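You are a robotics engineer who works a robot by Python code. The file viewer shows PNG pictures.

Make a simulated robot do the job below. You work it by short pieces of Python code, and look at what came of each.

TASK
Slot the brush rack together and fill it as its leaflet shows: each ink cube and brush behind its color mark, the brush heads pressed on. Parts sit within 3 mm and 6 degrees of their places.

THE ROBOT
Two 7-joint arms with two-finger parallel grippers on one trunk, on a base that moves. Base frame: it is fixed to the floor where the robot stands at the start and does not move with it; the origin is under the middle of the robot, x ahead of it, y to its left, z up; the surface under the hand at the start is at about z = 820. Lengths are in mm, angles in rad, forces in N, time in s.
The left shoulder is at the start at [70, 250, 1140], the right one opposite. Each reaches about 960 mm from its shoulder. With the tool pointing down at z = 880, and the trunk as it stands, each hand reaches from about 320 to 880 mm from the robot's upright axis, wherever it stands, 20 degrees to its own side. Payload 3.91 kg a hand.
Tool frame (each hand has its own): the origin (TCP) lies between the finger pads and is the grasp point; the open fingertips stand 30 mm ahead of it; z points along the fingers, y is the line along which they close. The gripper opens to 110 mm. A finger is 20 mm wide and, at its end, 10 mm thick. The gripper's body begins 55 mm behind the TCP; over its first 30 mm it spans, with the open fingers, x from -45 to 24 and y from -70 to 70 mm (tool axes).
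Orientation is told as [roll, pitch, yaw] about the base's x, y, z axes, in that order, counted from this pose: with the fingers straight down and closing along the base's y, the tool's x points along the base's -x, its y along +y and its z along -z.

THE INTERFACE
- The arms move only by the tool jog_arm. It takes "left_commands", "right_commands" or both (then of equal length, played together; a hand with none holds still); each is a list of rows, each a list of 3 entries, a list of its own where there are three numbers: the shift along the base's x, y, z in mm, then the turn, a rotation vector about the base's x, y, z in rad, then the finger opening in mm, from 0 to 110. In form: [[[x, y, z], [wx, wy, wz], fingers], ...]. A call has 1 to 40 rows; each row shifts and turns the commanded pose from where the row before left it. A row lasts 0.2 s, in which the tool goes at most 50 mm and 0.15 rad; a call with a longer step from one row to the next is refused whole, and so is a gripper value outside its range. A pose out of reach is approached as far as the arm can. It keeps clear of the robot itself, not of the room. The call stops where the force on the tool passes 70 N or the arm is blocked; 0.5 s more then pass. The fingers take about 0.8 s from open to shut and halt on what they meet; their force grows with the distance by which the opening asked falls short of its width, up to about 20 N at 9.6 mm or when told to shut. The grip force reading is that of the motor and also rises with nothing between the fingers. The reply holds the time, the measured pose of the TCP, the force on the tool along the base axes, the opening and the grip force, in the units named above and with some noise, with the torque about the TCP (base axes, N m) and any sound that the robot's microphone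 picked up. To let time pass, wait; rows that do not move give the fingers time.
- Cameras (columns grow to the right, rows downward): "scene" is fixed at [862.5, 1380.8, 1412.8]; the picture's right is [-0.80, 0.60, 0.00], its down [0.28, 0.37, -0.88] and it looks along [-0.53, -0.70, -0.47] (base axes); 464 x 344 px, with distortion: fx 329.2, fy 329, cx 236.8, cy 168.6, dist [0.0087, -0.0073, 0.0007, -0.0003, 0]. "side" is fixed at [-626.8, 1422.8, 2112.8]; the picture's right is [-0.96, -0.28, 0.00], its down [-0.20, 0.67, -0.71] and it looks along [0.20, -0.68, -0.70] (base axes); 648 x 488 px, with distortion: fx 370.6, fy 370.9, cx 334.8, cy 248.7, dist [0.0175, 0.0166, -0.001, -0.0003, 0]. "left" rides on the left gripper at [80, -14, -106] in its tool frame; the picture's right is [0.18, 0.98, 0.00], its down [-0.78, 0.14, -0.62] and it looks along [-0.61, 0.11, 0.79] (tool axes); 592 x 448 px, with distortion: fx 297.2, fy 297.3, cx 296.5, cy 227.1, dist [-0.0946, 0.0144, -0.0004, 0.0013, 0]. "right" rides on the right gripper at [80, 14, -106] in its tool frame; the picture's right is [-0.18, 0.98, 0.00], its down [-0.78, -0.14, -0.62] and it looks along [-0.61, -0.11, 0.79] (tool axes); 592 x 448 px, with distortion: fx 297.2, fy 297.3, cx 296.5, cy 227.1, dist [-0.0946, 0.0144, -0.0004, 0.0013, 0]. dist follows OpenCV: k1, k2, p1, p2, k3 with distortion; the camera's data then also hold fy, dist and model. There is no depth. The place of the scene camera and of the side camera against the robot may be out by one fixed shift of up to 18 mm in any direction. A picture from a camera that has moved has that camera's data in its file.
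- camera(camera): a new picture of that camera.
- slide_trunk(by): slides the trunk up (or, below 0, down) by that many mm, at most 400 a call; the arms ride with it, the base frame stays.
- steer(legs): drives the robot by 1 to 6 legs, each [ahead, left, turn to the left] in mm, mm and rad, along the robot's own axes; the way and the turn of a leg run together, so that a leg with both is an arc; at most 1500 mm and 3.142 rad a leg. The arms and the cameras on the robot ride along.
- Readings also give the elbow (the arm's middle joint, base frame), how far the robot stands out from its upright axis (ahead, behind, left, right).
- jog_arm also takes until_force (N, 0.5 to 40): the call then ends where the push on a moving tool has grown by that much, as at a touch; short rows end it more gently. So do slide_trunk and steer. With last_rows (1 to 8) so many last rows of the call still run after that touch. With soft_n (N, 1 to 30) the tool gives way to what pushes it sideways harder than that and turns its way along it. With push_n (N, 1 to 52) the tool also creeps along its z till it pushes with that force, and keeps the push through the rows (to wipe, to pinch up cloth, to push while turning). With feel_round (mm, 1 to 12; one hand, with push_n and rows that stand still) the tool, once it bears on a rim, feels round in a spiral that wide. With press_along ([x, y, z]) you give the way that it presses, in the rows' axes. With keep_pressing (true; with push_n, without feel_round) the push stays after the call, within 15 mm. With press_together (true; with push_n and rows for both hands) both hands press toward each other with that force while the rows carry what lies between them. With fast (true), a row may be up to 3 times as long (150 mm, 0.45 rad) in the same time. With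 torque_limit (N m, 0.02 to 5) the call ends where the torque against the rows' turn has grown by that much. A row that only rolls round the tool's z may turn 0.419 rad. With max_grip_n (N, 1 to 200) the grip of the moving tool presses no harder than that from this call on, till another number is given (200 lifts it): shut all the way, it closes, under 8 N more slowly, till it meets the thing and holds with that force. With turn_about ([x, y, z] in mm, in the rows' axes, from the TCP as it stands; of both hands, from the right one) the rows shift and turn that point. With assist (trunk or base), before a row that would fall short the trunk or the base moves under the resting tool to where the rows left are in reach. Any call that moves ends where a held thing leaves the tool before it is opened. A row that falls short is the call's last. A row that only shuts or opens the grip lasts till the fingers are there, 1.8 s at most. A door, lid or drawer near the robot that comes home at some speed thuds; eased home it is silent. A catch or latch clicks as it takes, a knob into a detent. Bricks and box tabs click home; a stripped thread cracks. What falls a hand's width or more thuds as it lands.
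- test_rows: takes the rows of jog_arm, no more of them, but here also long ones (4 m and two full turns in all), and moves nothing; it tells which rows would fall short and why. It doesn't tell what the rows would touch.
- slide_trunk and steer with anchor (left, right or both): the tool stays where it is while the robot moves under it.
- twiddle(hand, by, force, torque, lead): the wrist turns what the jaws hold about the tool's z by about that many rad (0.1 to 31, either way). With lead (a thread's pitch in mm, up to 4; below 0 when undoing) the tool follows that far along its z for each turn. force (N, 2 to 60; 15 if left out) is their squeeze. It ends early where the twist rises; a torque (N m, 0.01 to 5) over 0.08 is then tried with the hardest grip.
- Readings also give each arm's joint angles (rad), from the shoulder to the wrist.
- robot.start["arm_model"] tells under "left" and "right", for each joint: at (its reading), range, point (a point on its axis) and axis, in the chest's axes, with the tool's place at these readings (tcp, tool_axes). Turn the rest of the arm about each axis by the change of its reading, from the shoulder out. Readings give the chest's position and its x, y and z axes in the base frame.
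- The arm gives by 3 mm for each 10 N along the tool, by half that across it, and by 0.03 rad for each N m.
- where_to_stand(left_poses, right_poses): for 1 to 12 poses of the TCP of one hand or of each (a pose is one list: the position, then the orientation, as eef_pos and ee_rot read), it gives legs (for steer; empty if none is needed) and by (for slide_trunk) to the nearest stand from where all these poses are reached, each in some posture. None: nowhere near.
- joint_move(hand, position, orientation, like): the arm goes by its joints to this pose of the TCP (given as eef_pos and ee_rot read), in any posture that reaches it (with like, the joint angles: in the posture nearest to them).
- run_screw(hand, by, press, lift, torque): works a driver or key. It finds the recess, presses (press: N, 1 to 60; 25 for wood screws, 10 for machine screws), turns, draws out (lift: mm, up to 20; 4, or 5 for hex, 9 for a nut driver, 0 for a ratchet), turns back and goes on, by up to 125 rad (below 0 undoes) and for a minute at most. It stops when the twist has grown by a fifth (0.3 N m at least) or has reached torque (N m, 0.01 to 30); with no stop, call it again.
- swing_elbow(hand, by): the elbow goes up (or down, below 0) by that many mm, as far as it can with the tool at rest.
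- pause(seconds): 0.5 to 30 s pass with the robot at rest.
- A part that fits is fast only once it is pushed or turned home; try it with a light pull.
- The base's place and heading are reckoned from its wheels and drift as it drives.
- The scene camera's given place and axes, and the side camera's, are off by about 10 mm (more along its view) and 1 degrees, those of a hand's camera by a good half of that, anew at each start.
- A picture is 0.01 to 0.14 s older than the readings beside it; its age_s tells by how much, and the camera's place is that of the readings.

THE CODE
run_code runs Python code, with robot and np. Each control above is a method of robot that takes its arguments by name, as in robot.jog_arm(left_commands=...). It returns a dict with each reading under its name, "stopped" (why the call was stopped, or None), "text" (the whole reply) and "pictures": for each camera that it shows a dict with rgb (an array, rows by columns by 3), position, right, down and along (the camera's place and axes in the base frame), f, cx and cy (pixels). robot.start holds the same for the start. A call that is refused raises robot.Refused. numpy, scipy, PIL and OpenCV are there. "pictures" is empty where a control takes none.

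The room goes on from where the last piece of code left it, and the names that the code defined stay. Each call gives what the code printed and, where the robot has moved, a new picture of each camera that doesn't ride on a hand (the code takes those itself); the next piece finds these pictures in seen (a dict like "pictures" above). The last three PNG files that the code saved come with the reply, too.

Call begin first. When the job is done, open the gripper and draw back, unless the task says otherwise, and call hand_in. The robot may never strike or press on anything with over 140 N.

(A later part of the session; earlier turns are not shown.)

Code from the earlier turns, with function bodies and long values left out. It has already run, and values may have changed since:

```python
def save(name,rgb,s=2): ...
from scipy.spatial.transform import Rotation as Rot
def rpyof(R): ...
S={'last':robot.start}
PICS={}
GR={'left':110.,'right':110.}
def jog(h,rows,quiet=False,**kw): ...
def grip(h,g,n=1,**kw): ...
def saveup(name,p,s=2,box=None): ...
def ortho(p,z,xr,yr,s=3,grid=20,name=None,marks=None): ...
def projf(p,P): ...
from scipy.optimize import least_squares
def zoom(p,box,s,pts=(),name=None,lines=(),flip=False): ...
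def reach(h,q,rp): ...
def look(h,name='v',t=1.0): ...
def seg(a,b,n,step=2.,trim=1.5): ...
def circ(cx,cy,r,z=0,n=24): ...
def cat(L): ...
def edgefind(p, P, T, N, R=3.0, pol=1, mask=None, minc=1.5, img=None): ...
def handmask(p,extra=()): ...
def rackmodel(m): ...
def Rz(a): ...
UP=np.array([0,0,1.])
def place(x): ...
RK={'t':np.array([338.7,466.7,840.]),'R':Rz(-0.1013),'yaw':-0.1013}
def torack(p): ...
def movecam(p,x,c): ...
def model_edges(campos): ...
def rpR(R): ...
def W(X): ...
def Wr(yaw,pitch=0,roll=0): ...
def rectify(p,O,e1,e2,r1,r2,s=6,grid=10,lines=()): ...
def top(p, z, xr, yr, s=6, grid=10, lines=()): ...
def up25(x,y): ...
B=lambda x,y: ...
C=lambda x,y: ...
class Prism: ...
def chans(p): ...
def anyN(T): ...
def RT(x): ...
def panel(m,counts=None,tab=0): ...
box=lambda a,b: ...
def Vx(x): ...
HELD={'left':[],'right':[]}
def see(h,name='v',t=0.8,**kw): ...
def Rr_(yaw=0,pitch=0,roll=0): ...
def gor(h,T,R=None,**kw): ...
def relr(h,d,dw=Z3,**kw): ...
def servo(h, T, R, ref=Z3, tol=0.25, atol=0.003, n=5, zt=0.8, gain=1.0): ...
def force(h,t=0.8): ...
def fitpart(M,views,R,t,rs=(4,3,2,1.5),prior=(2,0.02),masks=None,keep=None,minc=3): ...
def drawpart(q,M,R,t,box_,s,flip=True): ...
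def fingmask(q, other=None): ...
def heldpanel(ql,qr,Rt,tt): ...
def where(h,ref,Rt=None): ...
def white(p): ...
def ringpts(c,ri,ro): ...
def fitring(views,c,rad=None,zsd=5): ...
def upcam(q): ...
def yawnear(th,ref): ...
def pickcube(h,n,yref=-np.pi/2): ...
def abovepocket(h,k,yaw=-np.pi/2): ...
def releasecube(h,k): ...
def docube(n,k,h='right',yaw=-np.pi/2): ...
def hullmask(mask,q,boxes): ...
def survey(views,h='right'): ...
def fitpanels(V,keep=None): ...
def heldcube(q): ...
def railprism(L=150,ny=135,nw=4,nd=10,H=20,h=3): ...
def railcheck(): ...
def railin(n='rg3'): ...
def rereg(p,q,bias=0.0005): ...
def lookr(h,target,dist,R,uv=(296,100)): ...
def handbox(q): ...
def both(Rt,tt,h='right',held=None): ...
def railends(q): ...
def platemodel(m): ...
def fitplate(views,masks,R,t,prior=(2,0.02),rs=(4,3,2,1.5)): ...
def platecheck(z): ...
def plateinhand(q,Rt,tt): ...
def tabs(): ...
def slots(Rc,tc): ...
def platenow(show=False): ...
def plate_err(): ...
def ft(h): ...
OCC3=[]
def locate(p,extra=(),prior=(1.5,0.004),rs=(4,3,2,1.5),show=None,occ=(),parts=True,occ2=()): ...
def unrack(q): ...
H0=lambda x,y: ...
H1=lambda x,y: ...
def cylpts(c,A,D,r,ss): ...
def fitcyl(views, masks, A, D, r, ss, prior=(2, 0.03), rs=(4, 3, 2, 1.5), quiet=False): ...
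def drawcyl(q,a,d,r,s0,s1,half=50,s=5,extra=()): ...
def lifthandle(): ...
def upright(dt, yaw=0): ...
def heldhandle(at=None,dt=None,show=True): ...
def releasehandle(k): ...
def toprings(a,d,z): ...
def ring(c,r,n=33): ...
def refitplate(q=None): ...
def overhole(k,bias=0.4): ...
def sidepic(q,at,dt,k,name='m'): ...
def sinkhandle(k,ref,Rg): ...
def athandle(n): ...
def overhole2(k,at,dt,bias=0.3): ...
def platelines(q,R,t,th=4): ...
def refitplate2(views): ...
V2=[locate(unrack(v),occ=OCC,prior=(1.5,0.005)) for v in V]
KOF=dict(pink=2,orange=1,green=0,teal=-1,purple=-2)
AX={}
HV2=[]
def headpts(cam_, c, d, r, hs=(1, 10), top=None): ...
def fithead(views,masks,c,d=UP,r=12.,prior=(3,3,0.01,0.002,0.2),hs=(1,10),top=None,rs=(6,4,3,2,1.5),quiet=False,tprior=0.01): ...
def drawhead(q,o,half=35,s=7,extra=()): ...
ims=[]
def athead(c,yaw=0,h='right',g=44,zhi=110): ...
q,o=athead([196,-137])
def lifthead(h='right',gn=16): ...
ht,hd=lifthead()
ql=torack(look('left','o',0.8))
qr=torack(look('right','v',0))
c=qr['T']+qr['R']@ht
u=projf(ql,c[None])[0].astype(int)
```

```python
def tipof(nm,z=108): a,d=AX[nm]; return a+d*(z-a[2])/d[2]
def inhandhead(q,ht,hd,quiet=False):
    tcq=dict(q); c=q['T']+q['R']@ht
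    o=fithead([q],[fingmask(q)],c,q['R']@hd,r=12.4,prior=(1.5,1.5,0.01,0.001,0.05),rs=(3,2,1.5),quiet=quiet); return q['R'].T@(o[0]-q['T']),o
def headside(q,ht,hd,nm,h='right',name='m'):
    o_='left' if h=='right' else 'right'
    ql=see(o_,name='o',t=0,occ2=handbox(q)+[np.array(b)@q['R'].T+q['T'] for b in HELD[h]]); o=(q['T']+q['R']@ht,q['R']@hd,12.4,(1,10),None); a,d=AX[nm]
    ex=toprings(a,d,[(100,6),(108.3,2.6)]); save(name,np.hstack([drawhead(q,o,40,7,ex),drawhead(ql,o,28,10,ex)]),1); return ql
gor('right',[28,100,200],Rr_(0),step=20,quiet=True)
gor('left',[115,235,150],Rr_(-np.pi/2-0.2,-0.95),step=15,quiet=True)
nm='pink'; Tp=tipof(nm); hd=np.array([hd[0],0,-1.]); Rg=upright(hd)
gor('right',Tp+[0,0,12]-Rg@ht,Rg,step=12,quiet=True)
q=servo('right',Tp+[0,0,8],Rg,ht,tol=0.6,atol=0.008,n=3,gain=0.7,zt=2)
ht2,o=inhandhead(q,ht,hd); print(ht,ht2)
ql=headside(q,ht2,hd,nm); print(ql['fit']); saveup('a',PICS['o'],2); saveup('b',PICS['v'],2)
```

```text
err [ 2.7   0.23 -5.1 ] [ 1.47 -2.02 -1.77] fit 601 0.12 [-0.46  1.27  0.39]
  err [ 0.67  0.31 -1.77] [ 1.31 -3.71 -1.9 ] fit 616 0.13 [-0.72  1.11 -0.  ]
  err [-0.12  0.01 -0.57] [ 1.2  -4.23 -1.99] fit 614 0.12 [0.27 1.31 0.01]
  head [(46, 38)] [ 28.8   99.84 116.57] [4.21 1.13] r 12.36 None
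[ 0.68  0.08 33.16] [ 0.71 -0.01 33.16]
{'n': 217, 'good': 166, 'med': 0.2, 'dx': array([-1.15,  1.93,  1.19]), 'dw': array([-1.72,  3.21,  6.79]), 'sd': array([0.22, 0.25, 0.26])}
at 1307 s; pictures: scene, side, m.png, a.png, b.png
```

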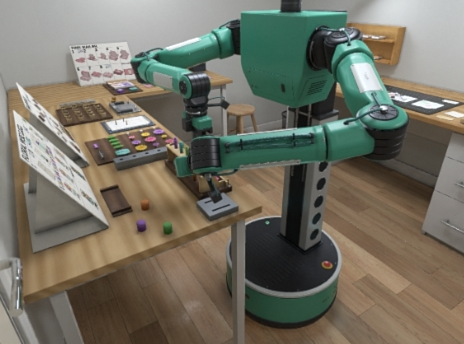

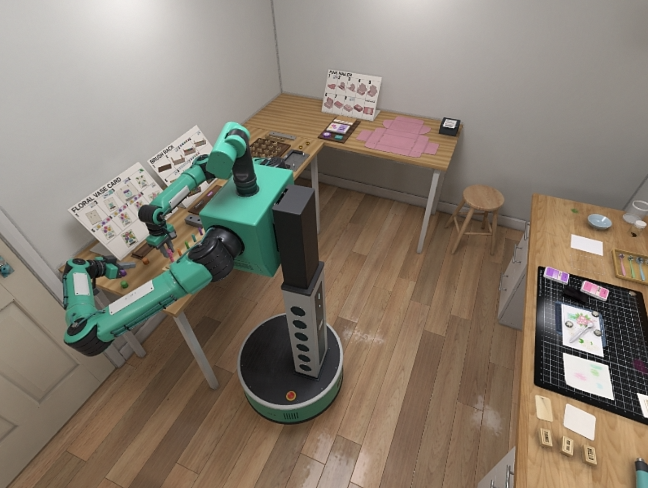

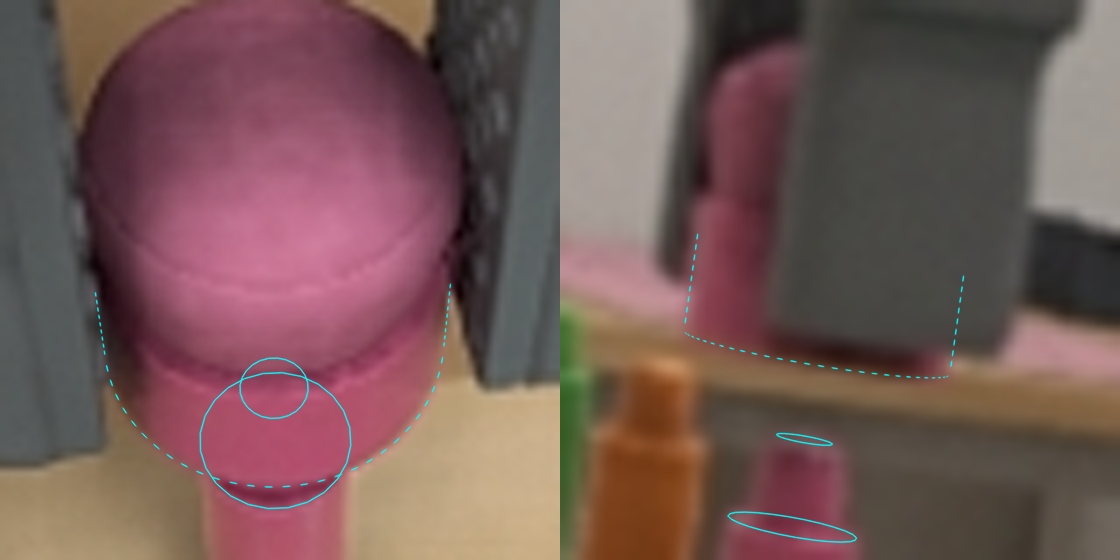

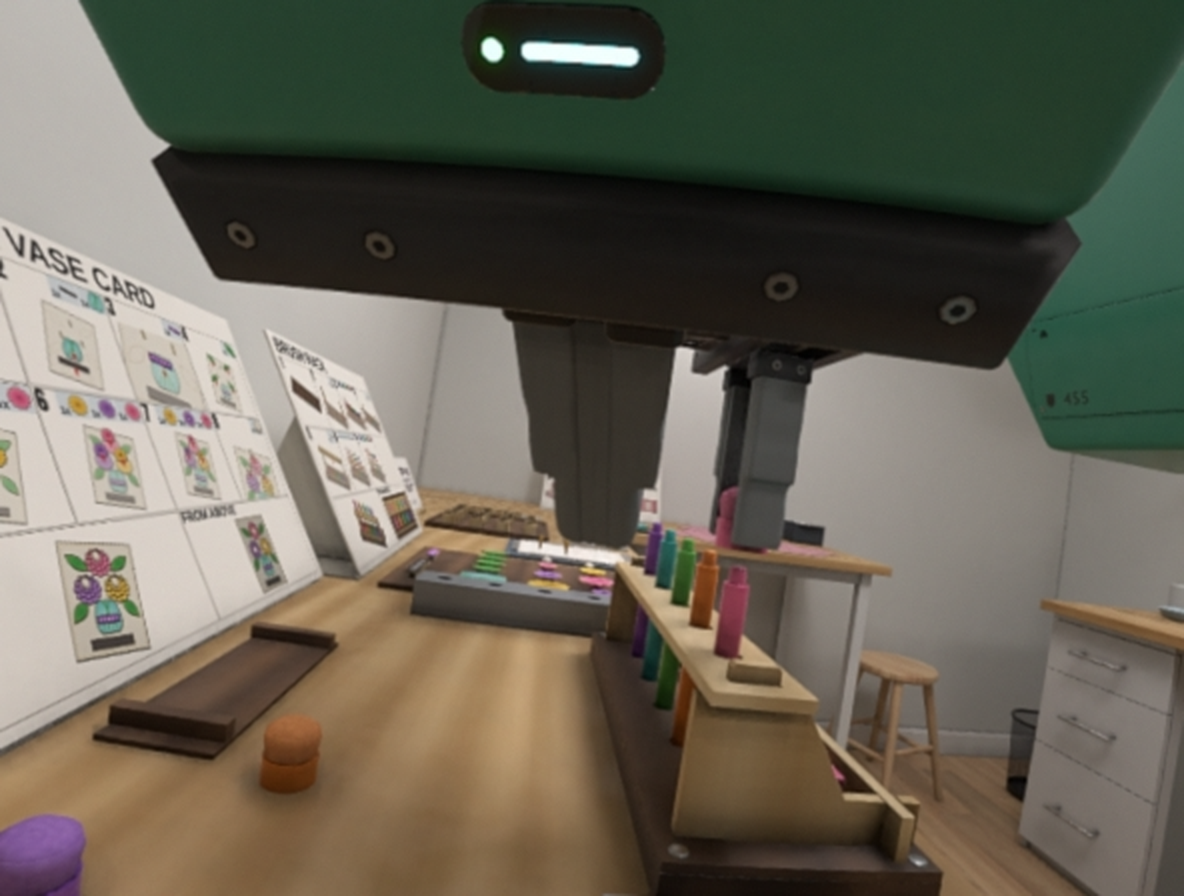

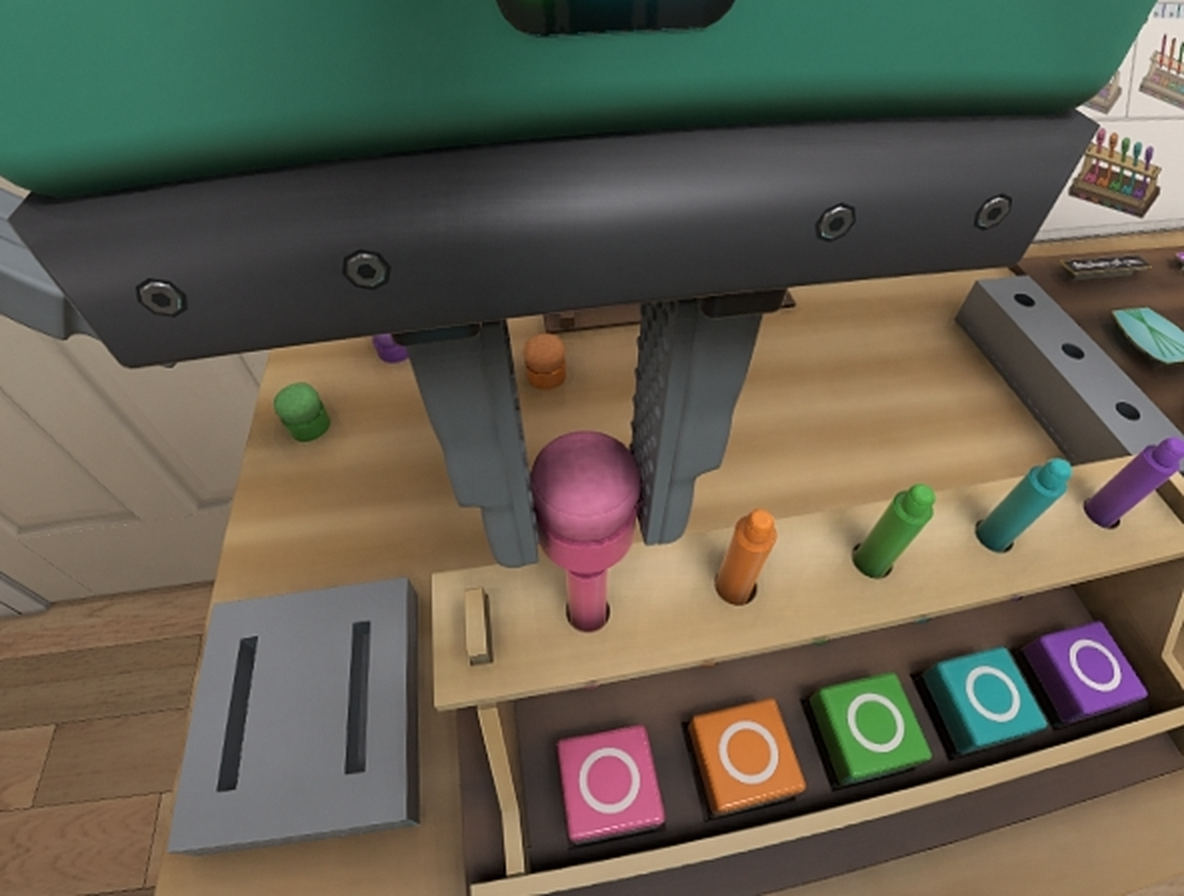

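```python
ht=ht2
relr('right',[0,0,-5],step=1.5,until_force=3,quiet=True)
q=servo('right',Tp+[-0.15,0,3],Rg,ht,tol=0.4,atol=0.012,n=3,gain=0.7,zt=1.2)
r=relr('right',[0,0,-12],step=0.6,until_force=4); print(r['text'][-600:]); ft('right')
q,X=where('right',ht,Rg.T); ql=headside(q,ht,hd,nm)
```

```text
err [-1.75 -0.78 -0.85] [ 0.74 -5.44 -2.43] fit 592 0.11 [0.44 0.82 0.4 ]
  err [-0.84  0.01 -0.  ] [ 0.59 -6.25 -2.24] fit 598 0.12 [-0.14  1.09  0.49]
  err [ 0.16  0.08 -0.08] [ 0.99 -5.29 -2.13] fit 600 0.12 [-0.44 -0.39 -0.16]
right pos [378.4 566.8 979.1] rot [0.0, -0.005, -0.097] F [-0.3  0.1 -0.4] w 24.3 gf 15.6 stop stopped in row 12 (right hand): the force on the tool changed by as much as was asked; the commanded pose now lies on the row's line, as far along as the tool got t 1315.1
e: 15.6
right_joint angles: [1.337, 0.241, -1.546, 1.819, -1.806, 1.593, -1.473]
right_elbow: [353.0, 194.2, 1168.1]
right joints allow a turn about the tool's z of: [4.538, -1.396]
trunk travel left (down, up): [-692.0, 248.0]
robot x, y, heading: [-102.2, 523.8, -0.006]
stands out: [677.0, 290.0, 621.0, 382.0]
chest position: [-93.8, 524.1, 1256.6]
chest axes: [[1.0, -0.0026, -0.0042], [0.0026, 1.0, -0.0012], [0.0042, 0.0012, 1.0]]
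stopped in row 12 (right hand): the force on the tool changed by as much as was asked; the commanded pose now lies on the row's line, as far along as the tool got
  F [ 0.1   0.01 -0.22] M [-0.018, -0.022, -0.02]
  ref at [ 28.45 100.33 106.09] tilt [-1.26  5.62  2.17] F [-0.03 -0.19  0.17] 590 0.12
at 1317 s; pictures: scene, side, m.png
```

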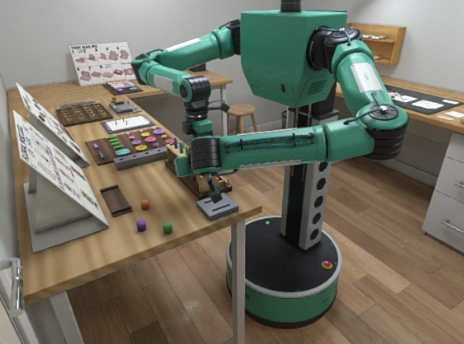

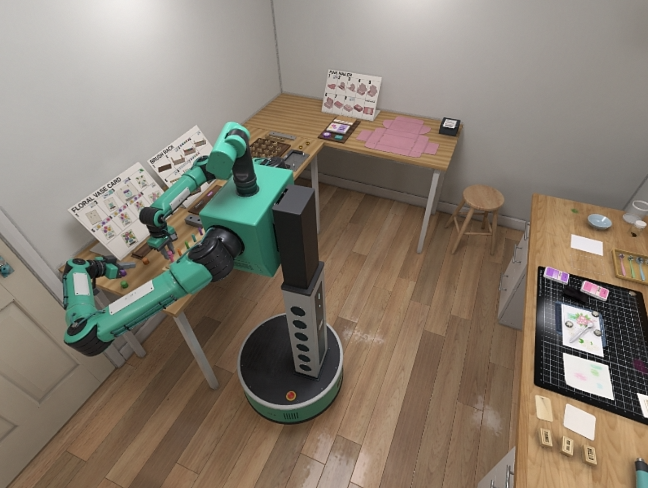

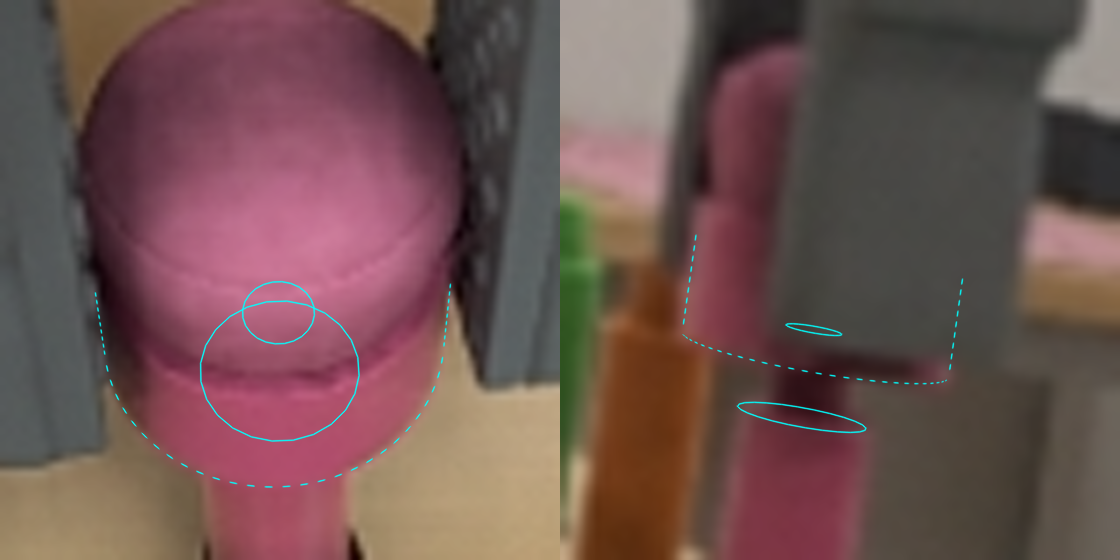

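```python
def heard(r): return [l for l in r['text'].split('\n') if any(w in l.lower() for w in('sound','click','hear','thud','crack','micro'))]
def pressin(h,ht,fmax=20,n=18,dz=1.0):
    q=see(h,t=0); z0=(q['T']+q['R']@ht)[2]; p0=S['last'][h+'_eef_pos'][2] if h+'_eef_pos' in S['last'] else None
    g=GR[h]
    for i in range(n):
        r=jog(h,[[[0,0,-dz/2],[0,0,0],g]]*2+[[[0,0,0],[0,0,0],g]]*3,quiet=True); F=RK['R'].T@np.array(r[h+'_mean force'])
        print('  ',i,'z %.1f'%(z0+r[h+'_eef_pos'][2]-p0),'F',F,'w',r[h+'_gripper_width'],heard(r),r['stopped'] or '')
        if F[2]>fmax or abs(F[:2]).max()>5 or r['stopped']: break
    return r
print([k_ for k_ in S['last'].keys()])
grip('right',0,2,max_grip_n=200)
r=pressin('right',ht,fmax=14,n=12)
q,X=where('right',ht,Rg.T); ht2,o=inhandhead(q,ht,hd); print(ht2); ql=headside(q,ht,hd,nm)
```

```text
['stopped', 'text', 'time_s', 'left_eef_pos', 'left_ee_rot', 'left_force', 'left_mean force', 'left_wrist_torque', 'left_gripper_width', 'left_gripper_force', 'left_joint angles', 'left_elbow', 'right_eef_pos', 'right_ee_rot', 'right_force', 'right_mean force', 'right_wrist_torque', 'right_gripper_width', 'right_gripper_force', 'right_joint angles', 'right_elbow', 'trunk travel left (down, up)', 'robot x, y, heading', 'stands out', 'chest position', 'chest axes', 'pictures']
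right pos [378.7 565.9 978.1] rot [0.0, -0.003, -0.097] F [0.5 0.  0.3] w 24.3 gf 20.2 stop None t 1317.3
   0 z 108.0 F [-0.05  0.21  1.28] w 24.3 [] 
   1 z 108.0 F [ 0.07 -0.13  2.47] w 24.3 [] 
   2 z 106.1 F [-0.05  0.16  4.52] w 24.3 [] 
   3 z 106.2 F [-0.02  0.34  5.41] w 24.3 [] 
   4 z 105.9 F [-0.11 -0.01  6.25] w 24.3 [] 
   5 z 105.2 F [-0.03  0.05  8.04] w 24.3 [] 
   6 z 103.3 F [-0.15 -0.33  5.6 ] w 24.3 [] 
   7 z 100.5 F [0.03 0.17 5.8 ] w 24.3 ['heard: snap'] 
   8 z 101.7 F [-0.31 -0.28  6.3 ] w 24.3 [] 
   9 z 99.6 F [-0.16 -0.02  9.22] w 24.3 [] 
   10 z 100.7 F [ 0.15 -0.2  11.53] w 24.3 [] 
   11 z 100.5 F [ 0.09 -0.33 11.08] w 24.3 [] 
  ref at [ 27.87 100.57  99.8 ] tilt [-2.04  3.17  2.92] F [ 0.2  -0.12 11.42] 560 0.13
  head [(45, 38)] [ 27.87 100.58  99.8 ] [3.14 1.98] r 12.36 None
[ 0.71 -0.   33.16]
at 1331 s; pictures: scene, side, m.png
```

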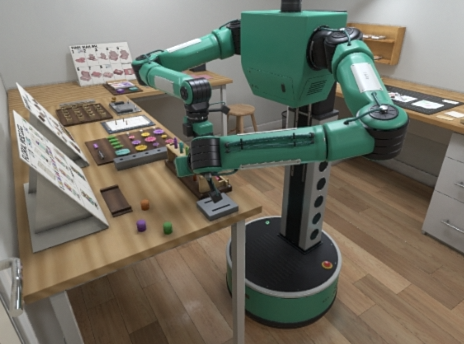

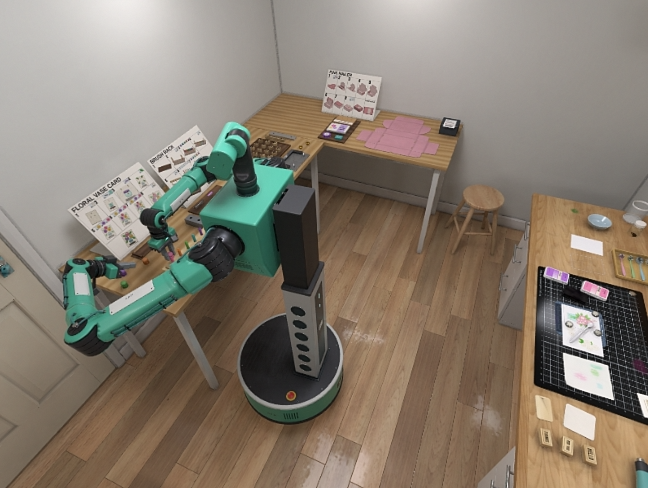

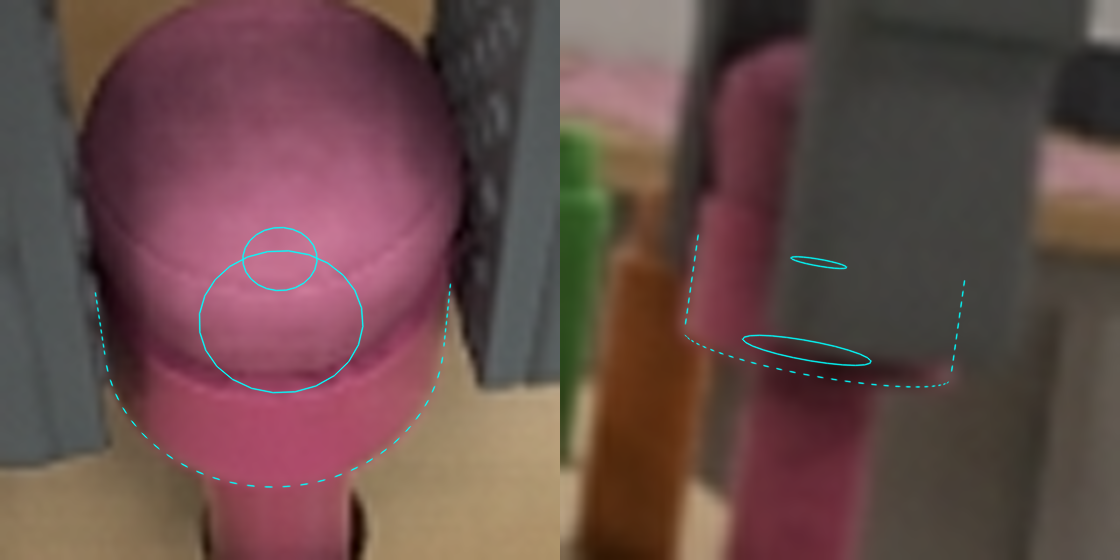

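```python
def unload(h,fl=2.5):
    g=GR[h]
    for i in range(12):
        F=RK['R'].T@np.array(S['last'][h+'_mean force'])
        if F[2]<fl: break
        dz=float(np.clip((F[2]-1.5)*0.3,0.5,2.5)); r=jog(h,[[[0,0,dz],[0,0,0],g]]+[[[0,0,0],[0,0,0],g]]*3,quiet=True); print('   back',dz,RK['R'].T@np.array(r[h+'_mean force']),heard(r))
def releasehead(h,k):
    unload(h); grip(h,26.5,2,quiet=True); grip(h,30,quiet=True); grip(h,36,2,quiet=True); ft(h)
    HELD[h]=[]; OCC3.append(box((14,50*k-14,99),(42,50*k+14,130)))
    r=relr(h,[0,0,36],step=5,until_force=4,quiet=True); assert not r['stopped']
    r=relr(h,[0,0,35],step=12,quiet=True)
r=pressin('right',ht,fmax=14.5,n=4); q,X=where('right',ht,Rg.T)
releasehead('right',2)
q=see('right'); ql=see('left',name='o',t=0,occ2=handbox(q))
o=fithead([q,ql],[handmask(q),handmask(ql)],[28,100,100],r=12.4,prior=(2,2,2,0.01,0.05),rs=(3,2,1.5))
save('m',np.hstack([drawhead(q,o,28,10),drawhead(ql,o,28,10)]),1)
```

```text
0 z 99.8 F [ 0.33 -0.3  15.81] w 24.3 [] 
  ref at [ 28.06 100.44  99.71] tilt [-1.11  2.61  3.18] F [ 0.1   0.05 15.81] 564 0.13
   back 2.5 [-0.08 -0.71 11.08] []
   back 2.5 [ 0.11 -0.18  6.98] []
   back 1.6440000000000001 [0.33 0.11 2.31] []
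  F [ 0.01  0.21 -0.08] M [-0.006, 0.06, 0.02]
  head [(45, 34), (46, 37)] [ 28.46  99.99 100.03] [ 6.02 -2.19] r 12.4 None
at 1343 s; pictures: scene, side, m.png
```

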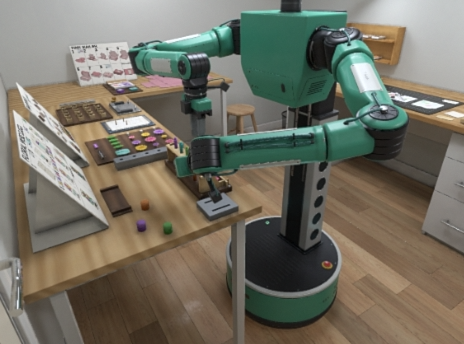

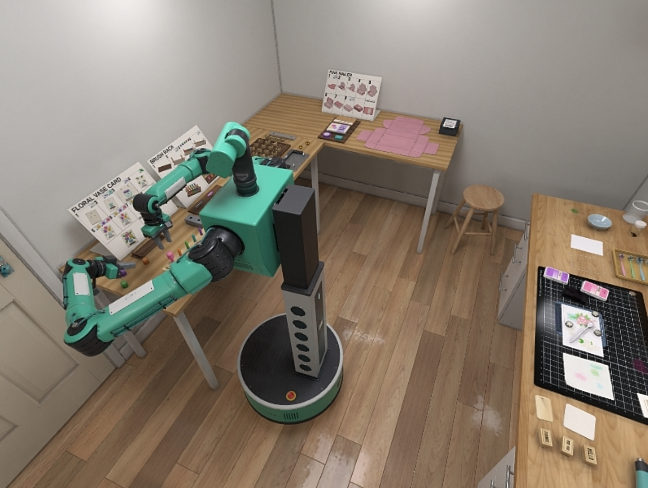

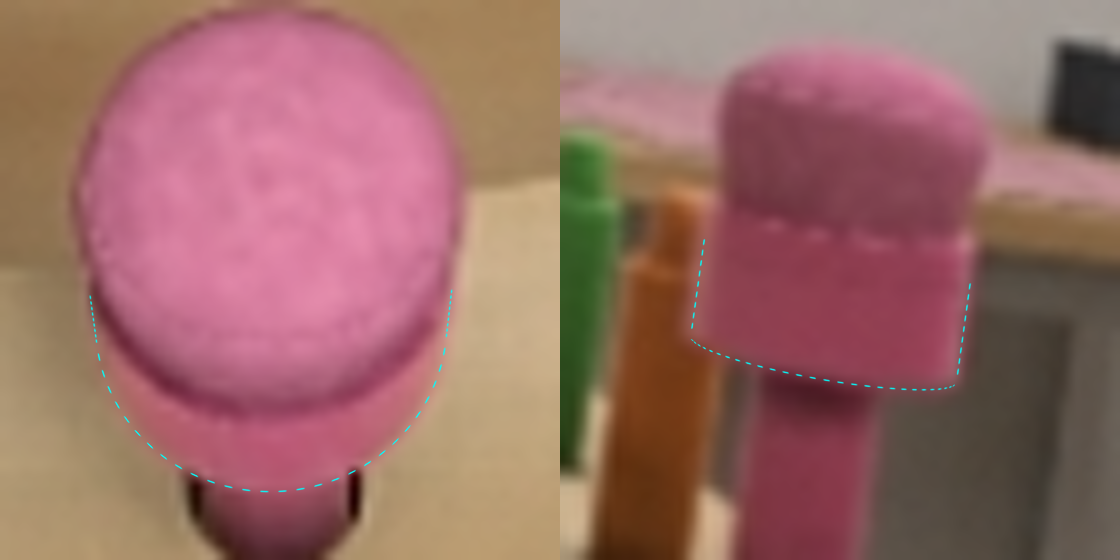

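```python
gor('right',[10,-100,215],Rr_(0),step=30,quiet=True)
gor('right',[-45,-255,130],Rr_(0),g=44,step=25,quiet=True)
q=torack(look('right','v',0.8))
o=fithead([q],[handmask(q)],[-57,-258,-20],r=12.4,prior=(8,8,0.01,0.001,0.1),rs=(10,8,6,4,3,2,1.5))
saveup('a',PICS['v'],2); save('m',drawhead(q,o,40,7),1)
ortho(q,-20,(-130,30),(-340,-170),5,20,'b');
```

```text
  head [(46, 46)] [ -54.79 -260.9   -20.  ] [-0.01 -0.03] r 12.55 None
at 1349 s; pictures: scene, side, a.png, m.png, b.png
```

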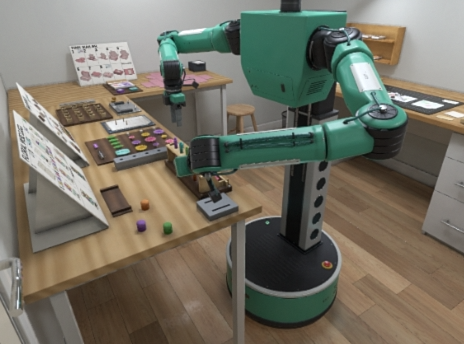

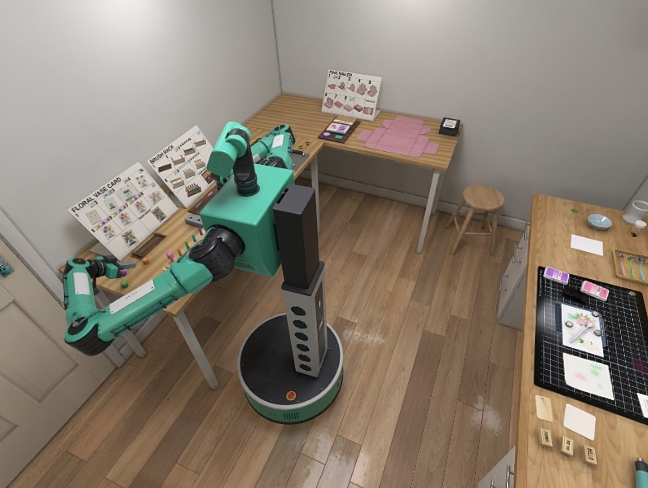

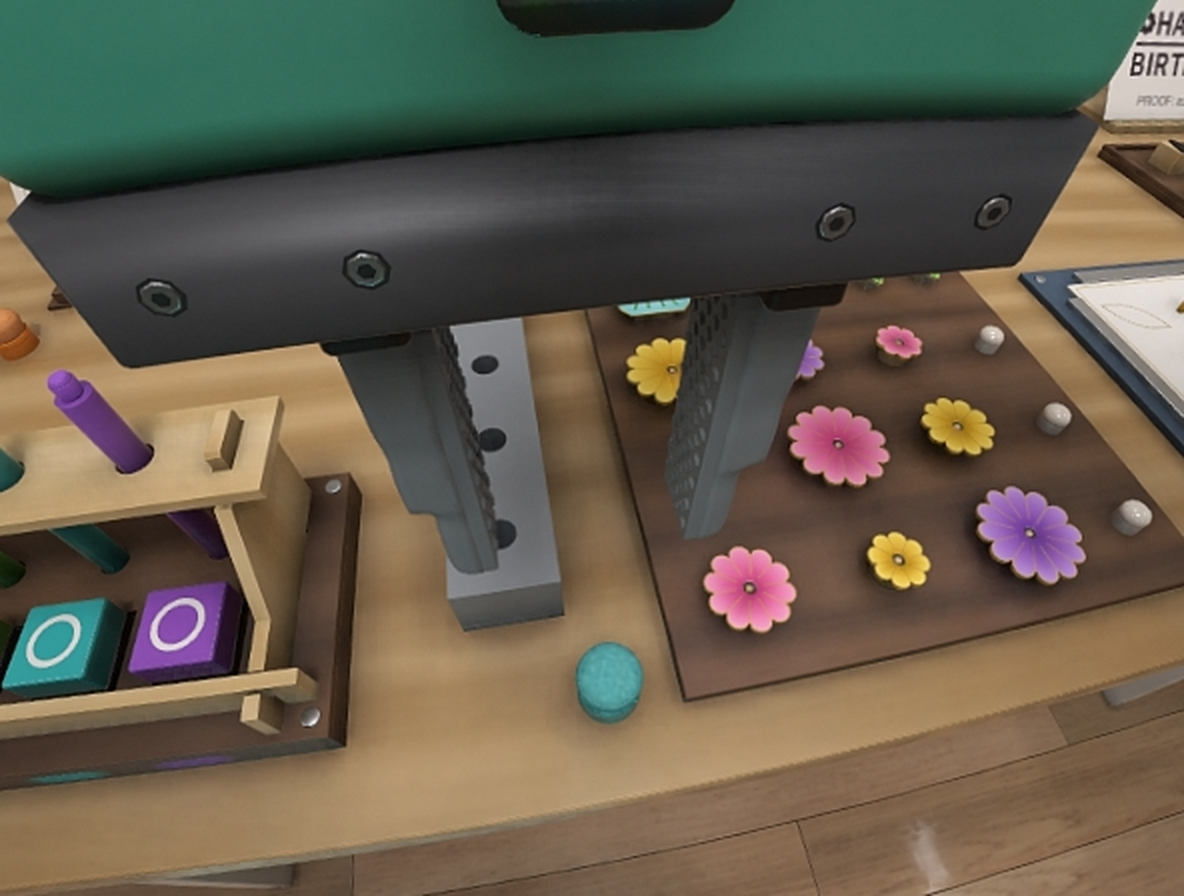

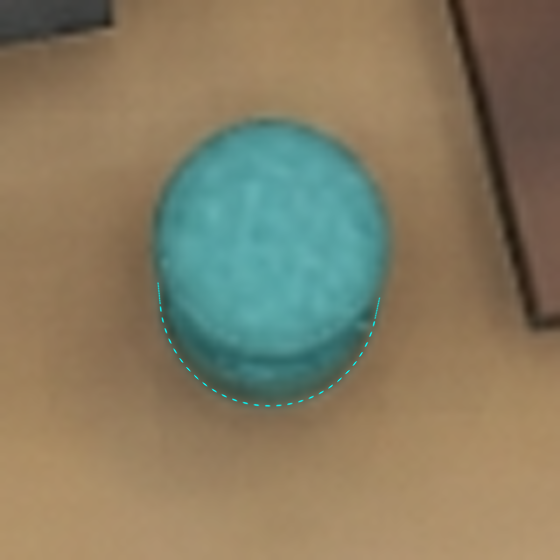

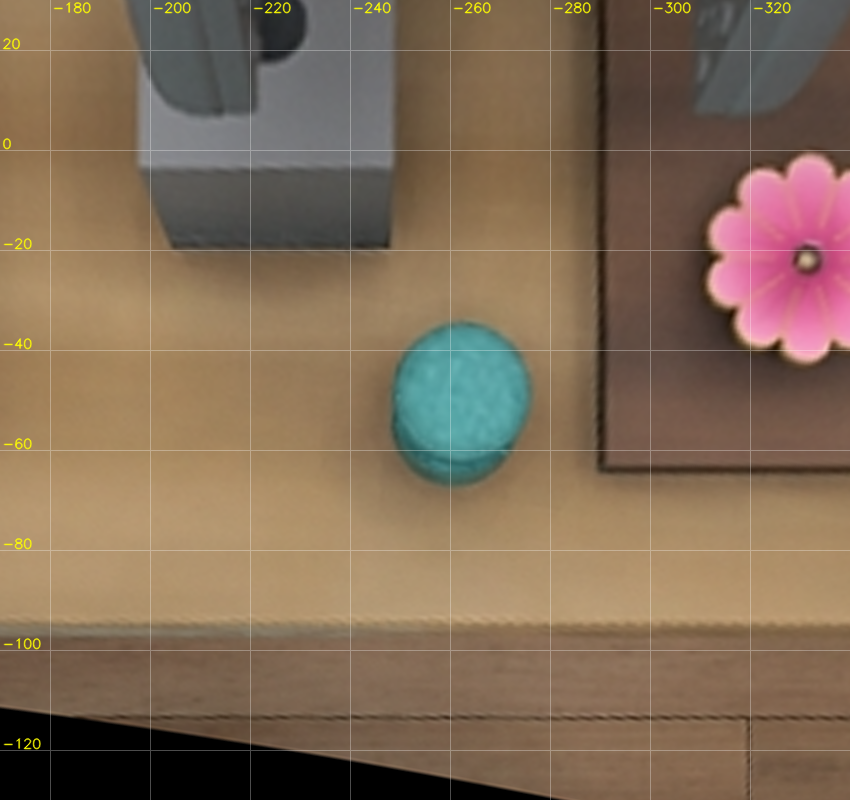

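```python
ok=[reach('right',W([-55,-261,z]),rpyof(RK['R']@Rr_(1.1))) for z in (130,14)]; print(ok)
assert all(ok)
q,o=athead([-54.8,-260.9],yaw=1.1,g=37,zhi=130); saveup('a',PICS['v'],2)
```

```text
[True, True]
  head [(43, 34)] [ -53.94 -260.72  -20.  ] [-0.02  0.03] r 12.31 None
  head [(46, 45)] [ -54.93 -260.24  -20.  ] [ 0.   -0.02] r 12.57 None
  off [ 0.08  0.55 -2.81] tilt [-5.64 -0.2  -5.03]
  head [(46, 46)] [ -55.31 -260.25  -20.  ] [-0.03 -0.  ] r 12.53 None
  off [0.24 0.38 0.68] tilt [-7.2  -0.93 -4.04]
at 1359 s; pictures: scene, side, m.png, a.png
```

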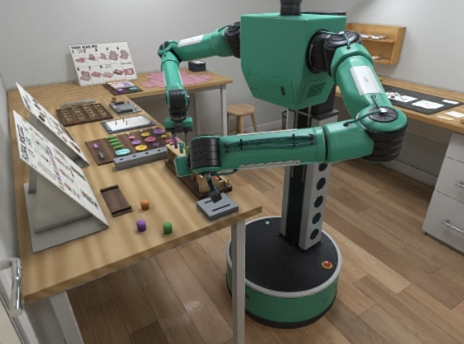

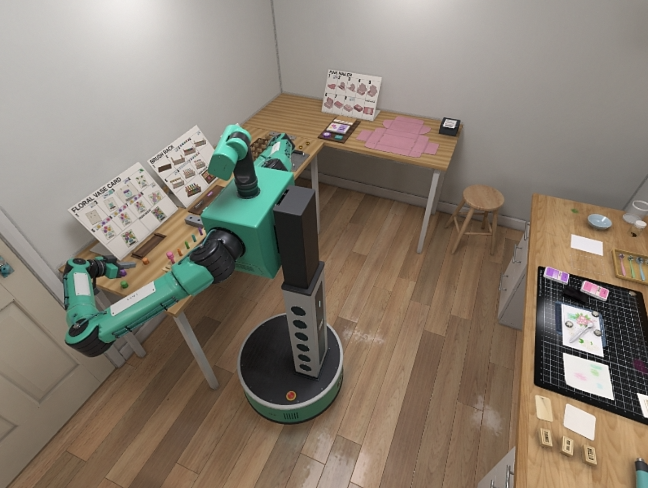

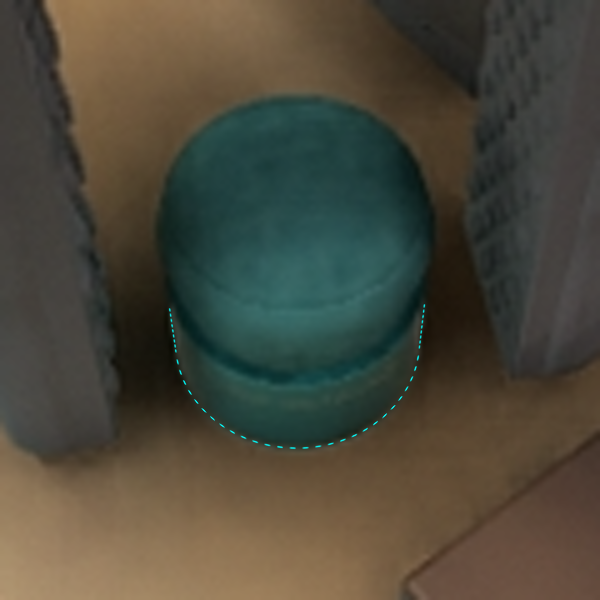

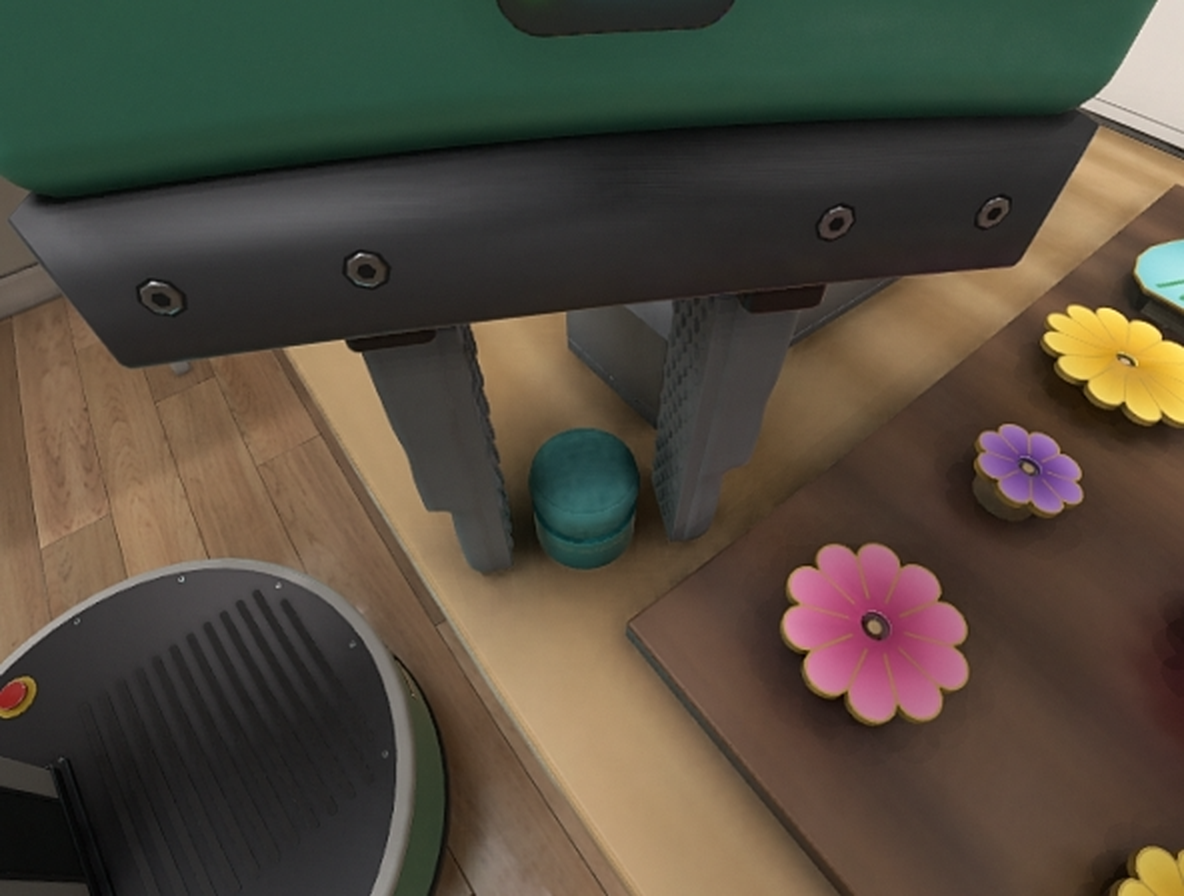

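```python
def overspigot(nm,ht,hd,h='right'):
    Tp=tipof(nm); Rg=upright(hd)
    gor(h,Tp+[0,0,48]-Rg@ht,Rg,step=25,quiet=True)
    q=see(h); k=KOF[nm]
    # the handle's side-to-side place as it now stands
    a,d=AX[nm]; a2,d2=fitcyl([q],[handmask(q,HELD[h])],a,d,5.8,[np.arange(-16,14,1.)],prior=(0.4,0.003),rs=(2,1.5)); print('  tip was',Tp,'now',a2+d2*23)
    e=Tp+[0,0,10]-(q['T']+q['R']@ht); assert np.linalg.norm(e[:2])<8
    r=relr(h,e,step=5,until_force=3,quiet=True); assert not r['stopped']
    q=servo(h,Tp+[0,0,7],Rg,ht,tol=0.6,atol=0.008,n=3,gain=0.7,zt=2)
    ht2,o=inhandhead(q,ht,hd); print('  in hand',ht,ht2)
    return q,ht2,Rg,Tp
ht,hd=lifthead(); hd=np.array([hd[0],0,-1.])
gor('left',[135,235,150],Rr_(-np.pi/2-0.15,-0.95),step=15,quiet=True)
gor('right',[-10,-170,200],Rr_(0),step=25,quiet=True)
nm='teal'; q,ht,Rg,Tp=overspigot(nm,ht,hd); ql=headside(q,ht,hd,nm); print(ql['fit'])
```

```text
right pos [259.6 217.4 853.5] rot [0.0, 0.005, 0.996] F [1.2 0.5 1.1] w 24.5 gf 15.9 stop None t 1361.0
  F [ 0.46 -0.09  1.41] M [-0.008, -0.021, 0.01]
  head [(20, 18)] [ -54.85 -260.5   -20.  ] [-0.   -0.01] r 12.39 None
  in hand [-0.05 -0.04 33.59] [5.38 0.8 ]
  cyl [(53, 37)] [ 27.82 -50.3   85.  ] [ 6.01 -2.79] r [5.79]
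  tip was [ 27.99 -50.17 108.  ] now [ 27.96 -50.37 108.  ]
  err [ 0.56 -1.32 -3.34] [ 4.31  4.07 -0.99] fit 508 0.13 [-0.31  1.4   1.39]
  err [-0.32  0.34 -1.6 ] [ 4.39  3.89 -0.79] fit 498 0.13 [-0.3   0.8   0.04]
  head [(40, 35)] [ 28.52 -50.44 116.6 ] [-3.93  4.31] r 12.35 None
  in hand [-0.05 -0.04 33.59] [-0.26  0.02 33.59]
{'n': 217, 'good': 170, 'med': 0.21, 'dx': array([-0.25,  2.64,  1.03]), 'dw': array([0.81, 1.09, 6.18]), 'sd': array([0.23, 0.24, 0.27])}
at 1376 s; pictures: scene, side, m.png
```

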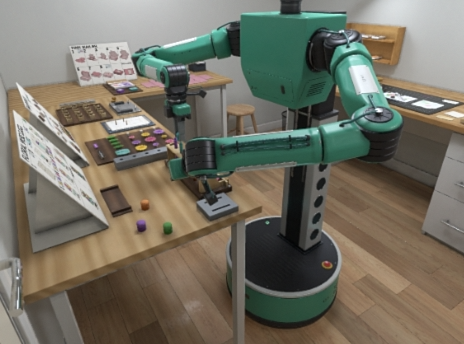

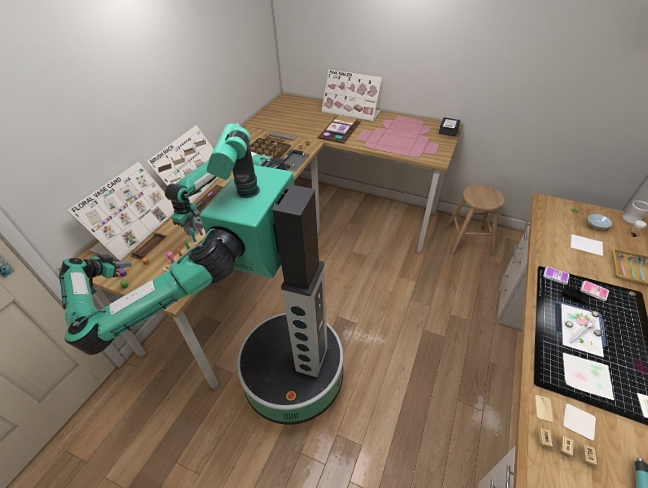

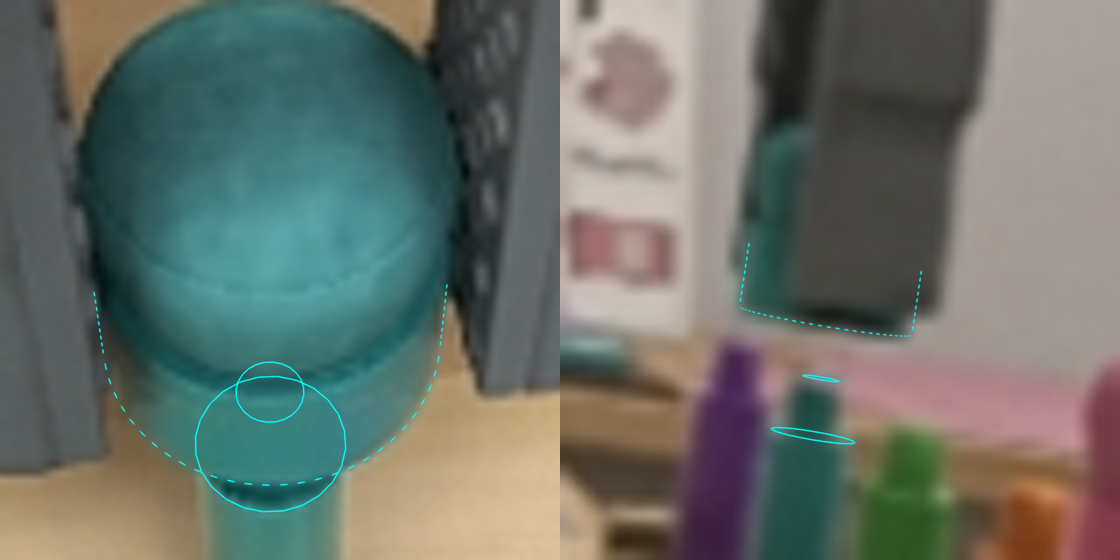

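```python
def seat(nm,ht,hd,Rg,Tp,h='right'):
    r=relr(h,[0,0,-4],step=1.5,until_force=3,quiet=True); assert not r['stopped']
    q=servo(h,Tp+[0,0,3],Rg,ht,tol=0.45,atol=0.012,n=4,gain=0.7,zt=1.2)
    r=relr(h,[0,0,-9],step=0.6,until_force=4,quiet=True); ft(h)
    q,X=where(h,ht,Rg.T)
    if X[2]>107.3: print('not entered'); return q,X,False
    grip(h,0,2,max_grip_n=200,quiet=True)
    r=pressin(h,ht,fmax=14,n=18); q,X=where(h,ht,Rg.T); ht2,o=inhandhead(q,ht,hd); print('  in hand',ht2)
    return q,X,True
q,X,ok=seat(nm,ht,hd,Rg,Tp+[0.15,-0.1,0]); ql=headside(q,ht,hd,nm)
```

```text
err [ 0.61  0.86 -1.33] [ 4.68  4.8  -0.91] fit 494 0.13 [-0.8   1.02  0.17]
  err [-0.42  0.29 -0.57] [ 4.38  4.69 -0.81] fit 492 0.14 [-0.4   1.41  0.59]
right pos [362.6 417.  980.1] rot [-0.003, 0.004, -0.099] F [0.  0.6 0.4] w 24.3 gf 16.0 stop stopped in row 12 (right hand): the force on the tool changed by as much as was asked; the commanded pose now lies on the row's line, as far along as the tool got t 1382.0
  F [-0.12 -0.22 -0.04] M [-0.009, -0.011, -0.02]
  ref at [ 28.8  -50.35 106.75] tilt [-4.35 -4.12  0.85] F [ 0.28 -0.15 -0.09] 470 0.14
   0 z 108.2 F [0.03 0.04 0.23] w 24.2 [] 
   1 z 108.1 F [-0.21 -0.08  1.74] w 24.2 [] 
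   2 z 108.0 F [ 0.12 -0.05  4.82] w 24.2 [] 
   3 z 108.4 F [0.4  0.03 5.52] w 24.2 [] 
   4 z 105.8 F [-0.3   0.1   7.52] w 24.2 [] 
   5 z 105.1 F [-0.03  0.14  5.57] w 24.2 [] 
   6 z 103.6 F [-0.32 -0.3   5.48] w 24.2 [] 
   7 z 102.2 F [-0.04  0.04  5.86] w 24.2 ['heard: snap'] 
   8 z 101.8 F [-0.37 -0.34  7.3 ] w 24.2 [] 
   9 z 101.7 F [-0.55 -0.02  9.13] w 24.2 [] 
   10 z 101.8 F [-0.44  0.15 11.51] w 24.2 [] 
   11 z 102.4 F [-0.56 -0.43 14.34] w 24.2 [] 
  ref at [ 28.52 -49.83 100.46] tilt [-3.61 -7.49  0.91] F [-0.35  0.07 14.25] 452 0.14
  head [(42, 34)] [ 28.51 -49.88 100.46] [-7.52  3.56] r 12.35 None
  in hand [-0.25 -0.03 33.59]
at 1398 s; pictures: scene, side, m.png
```

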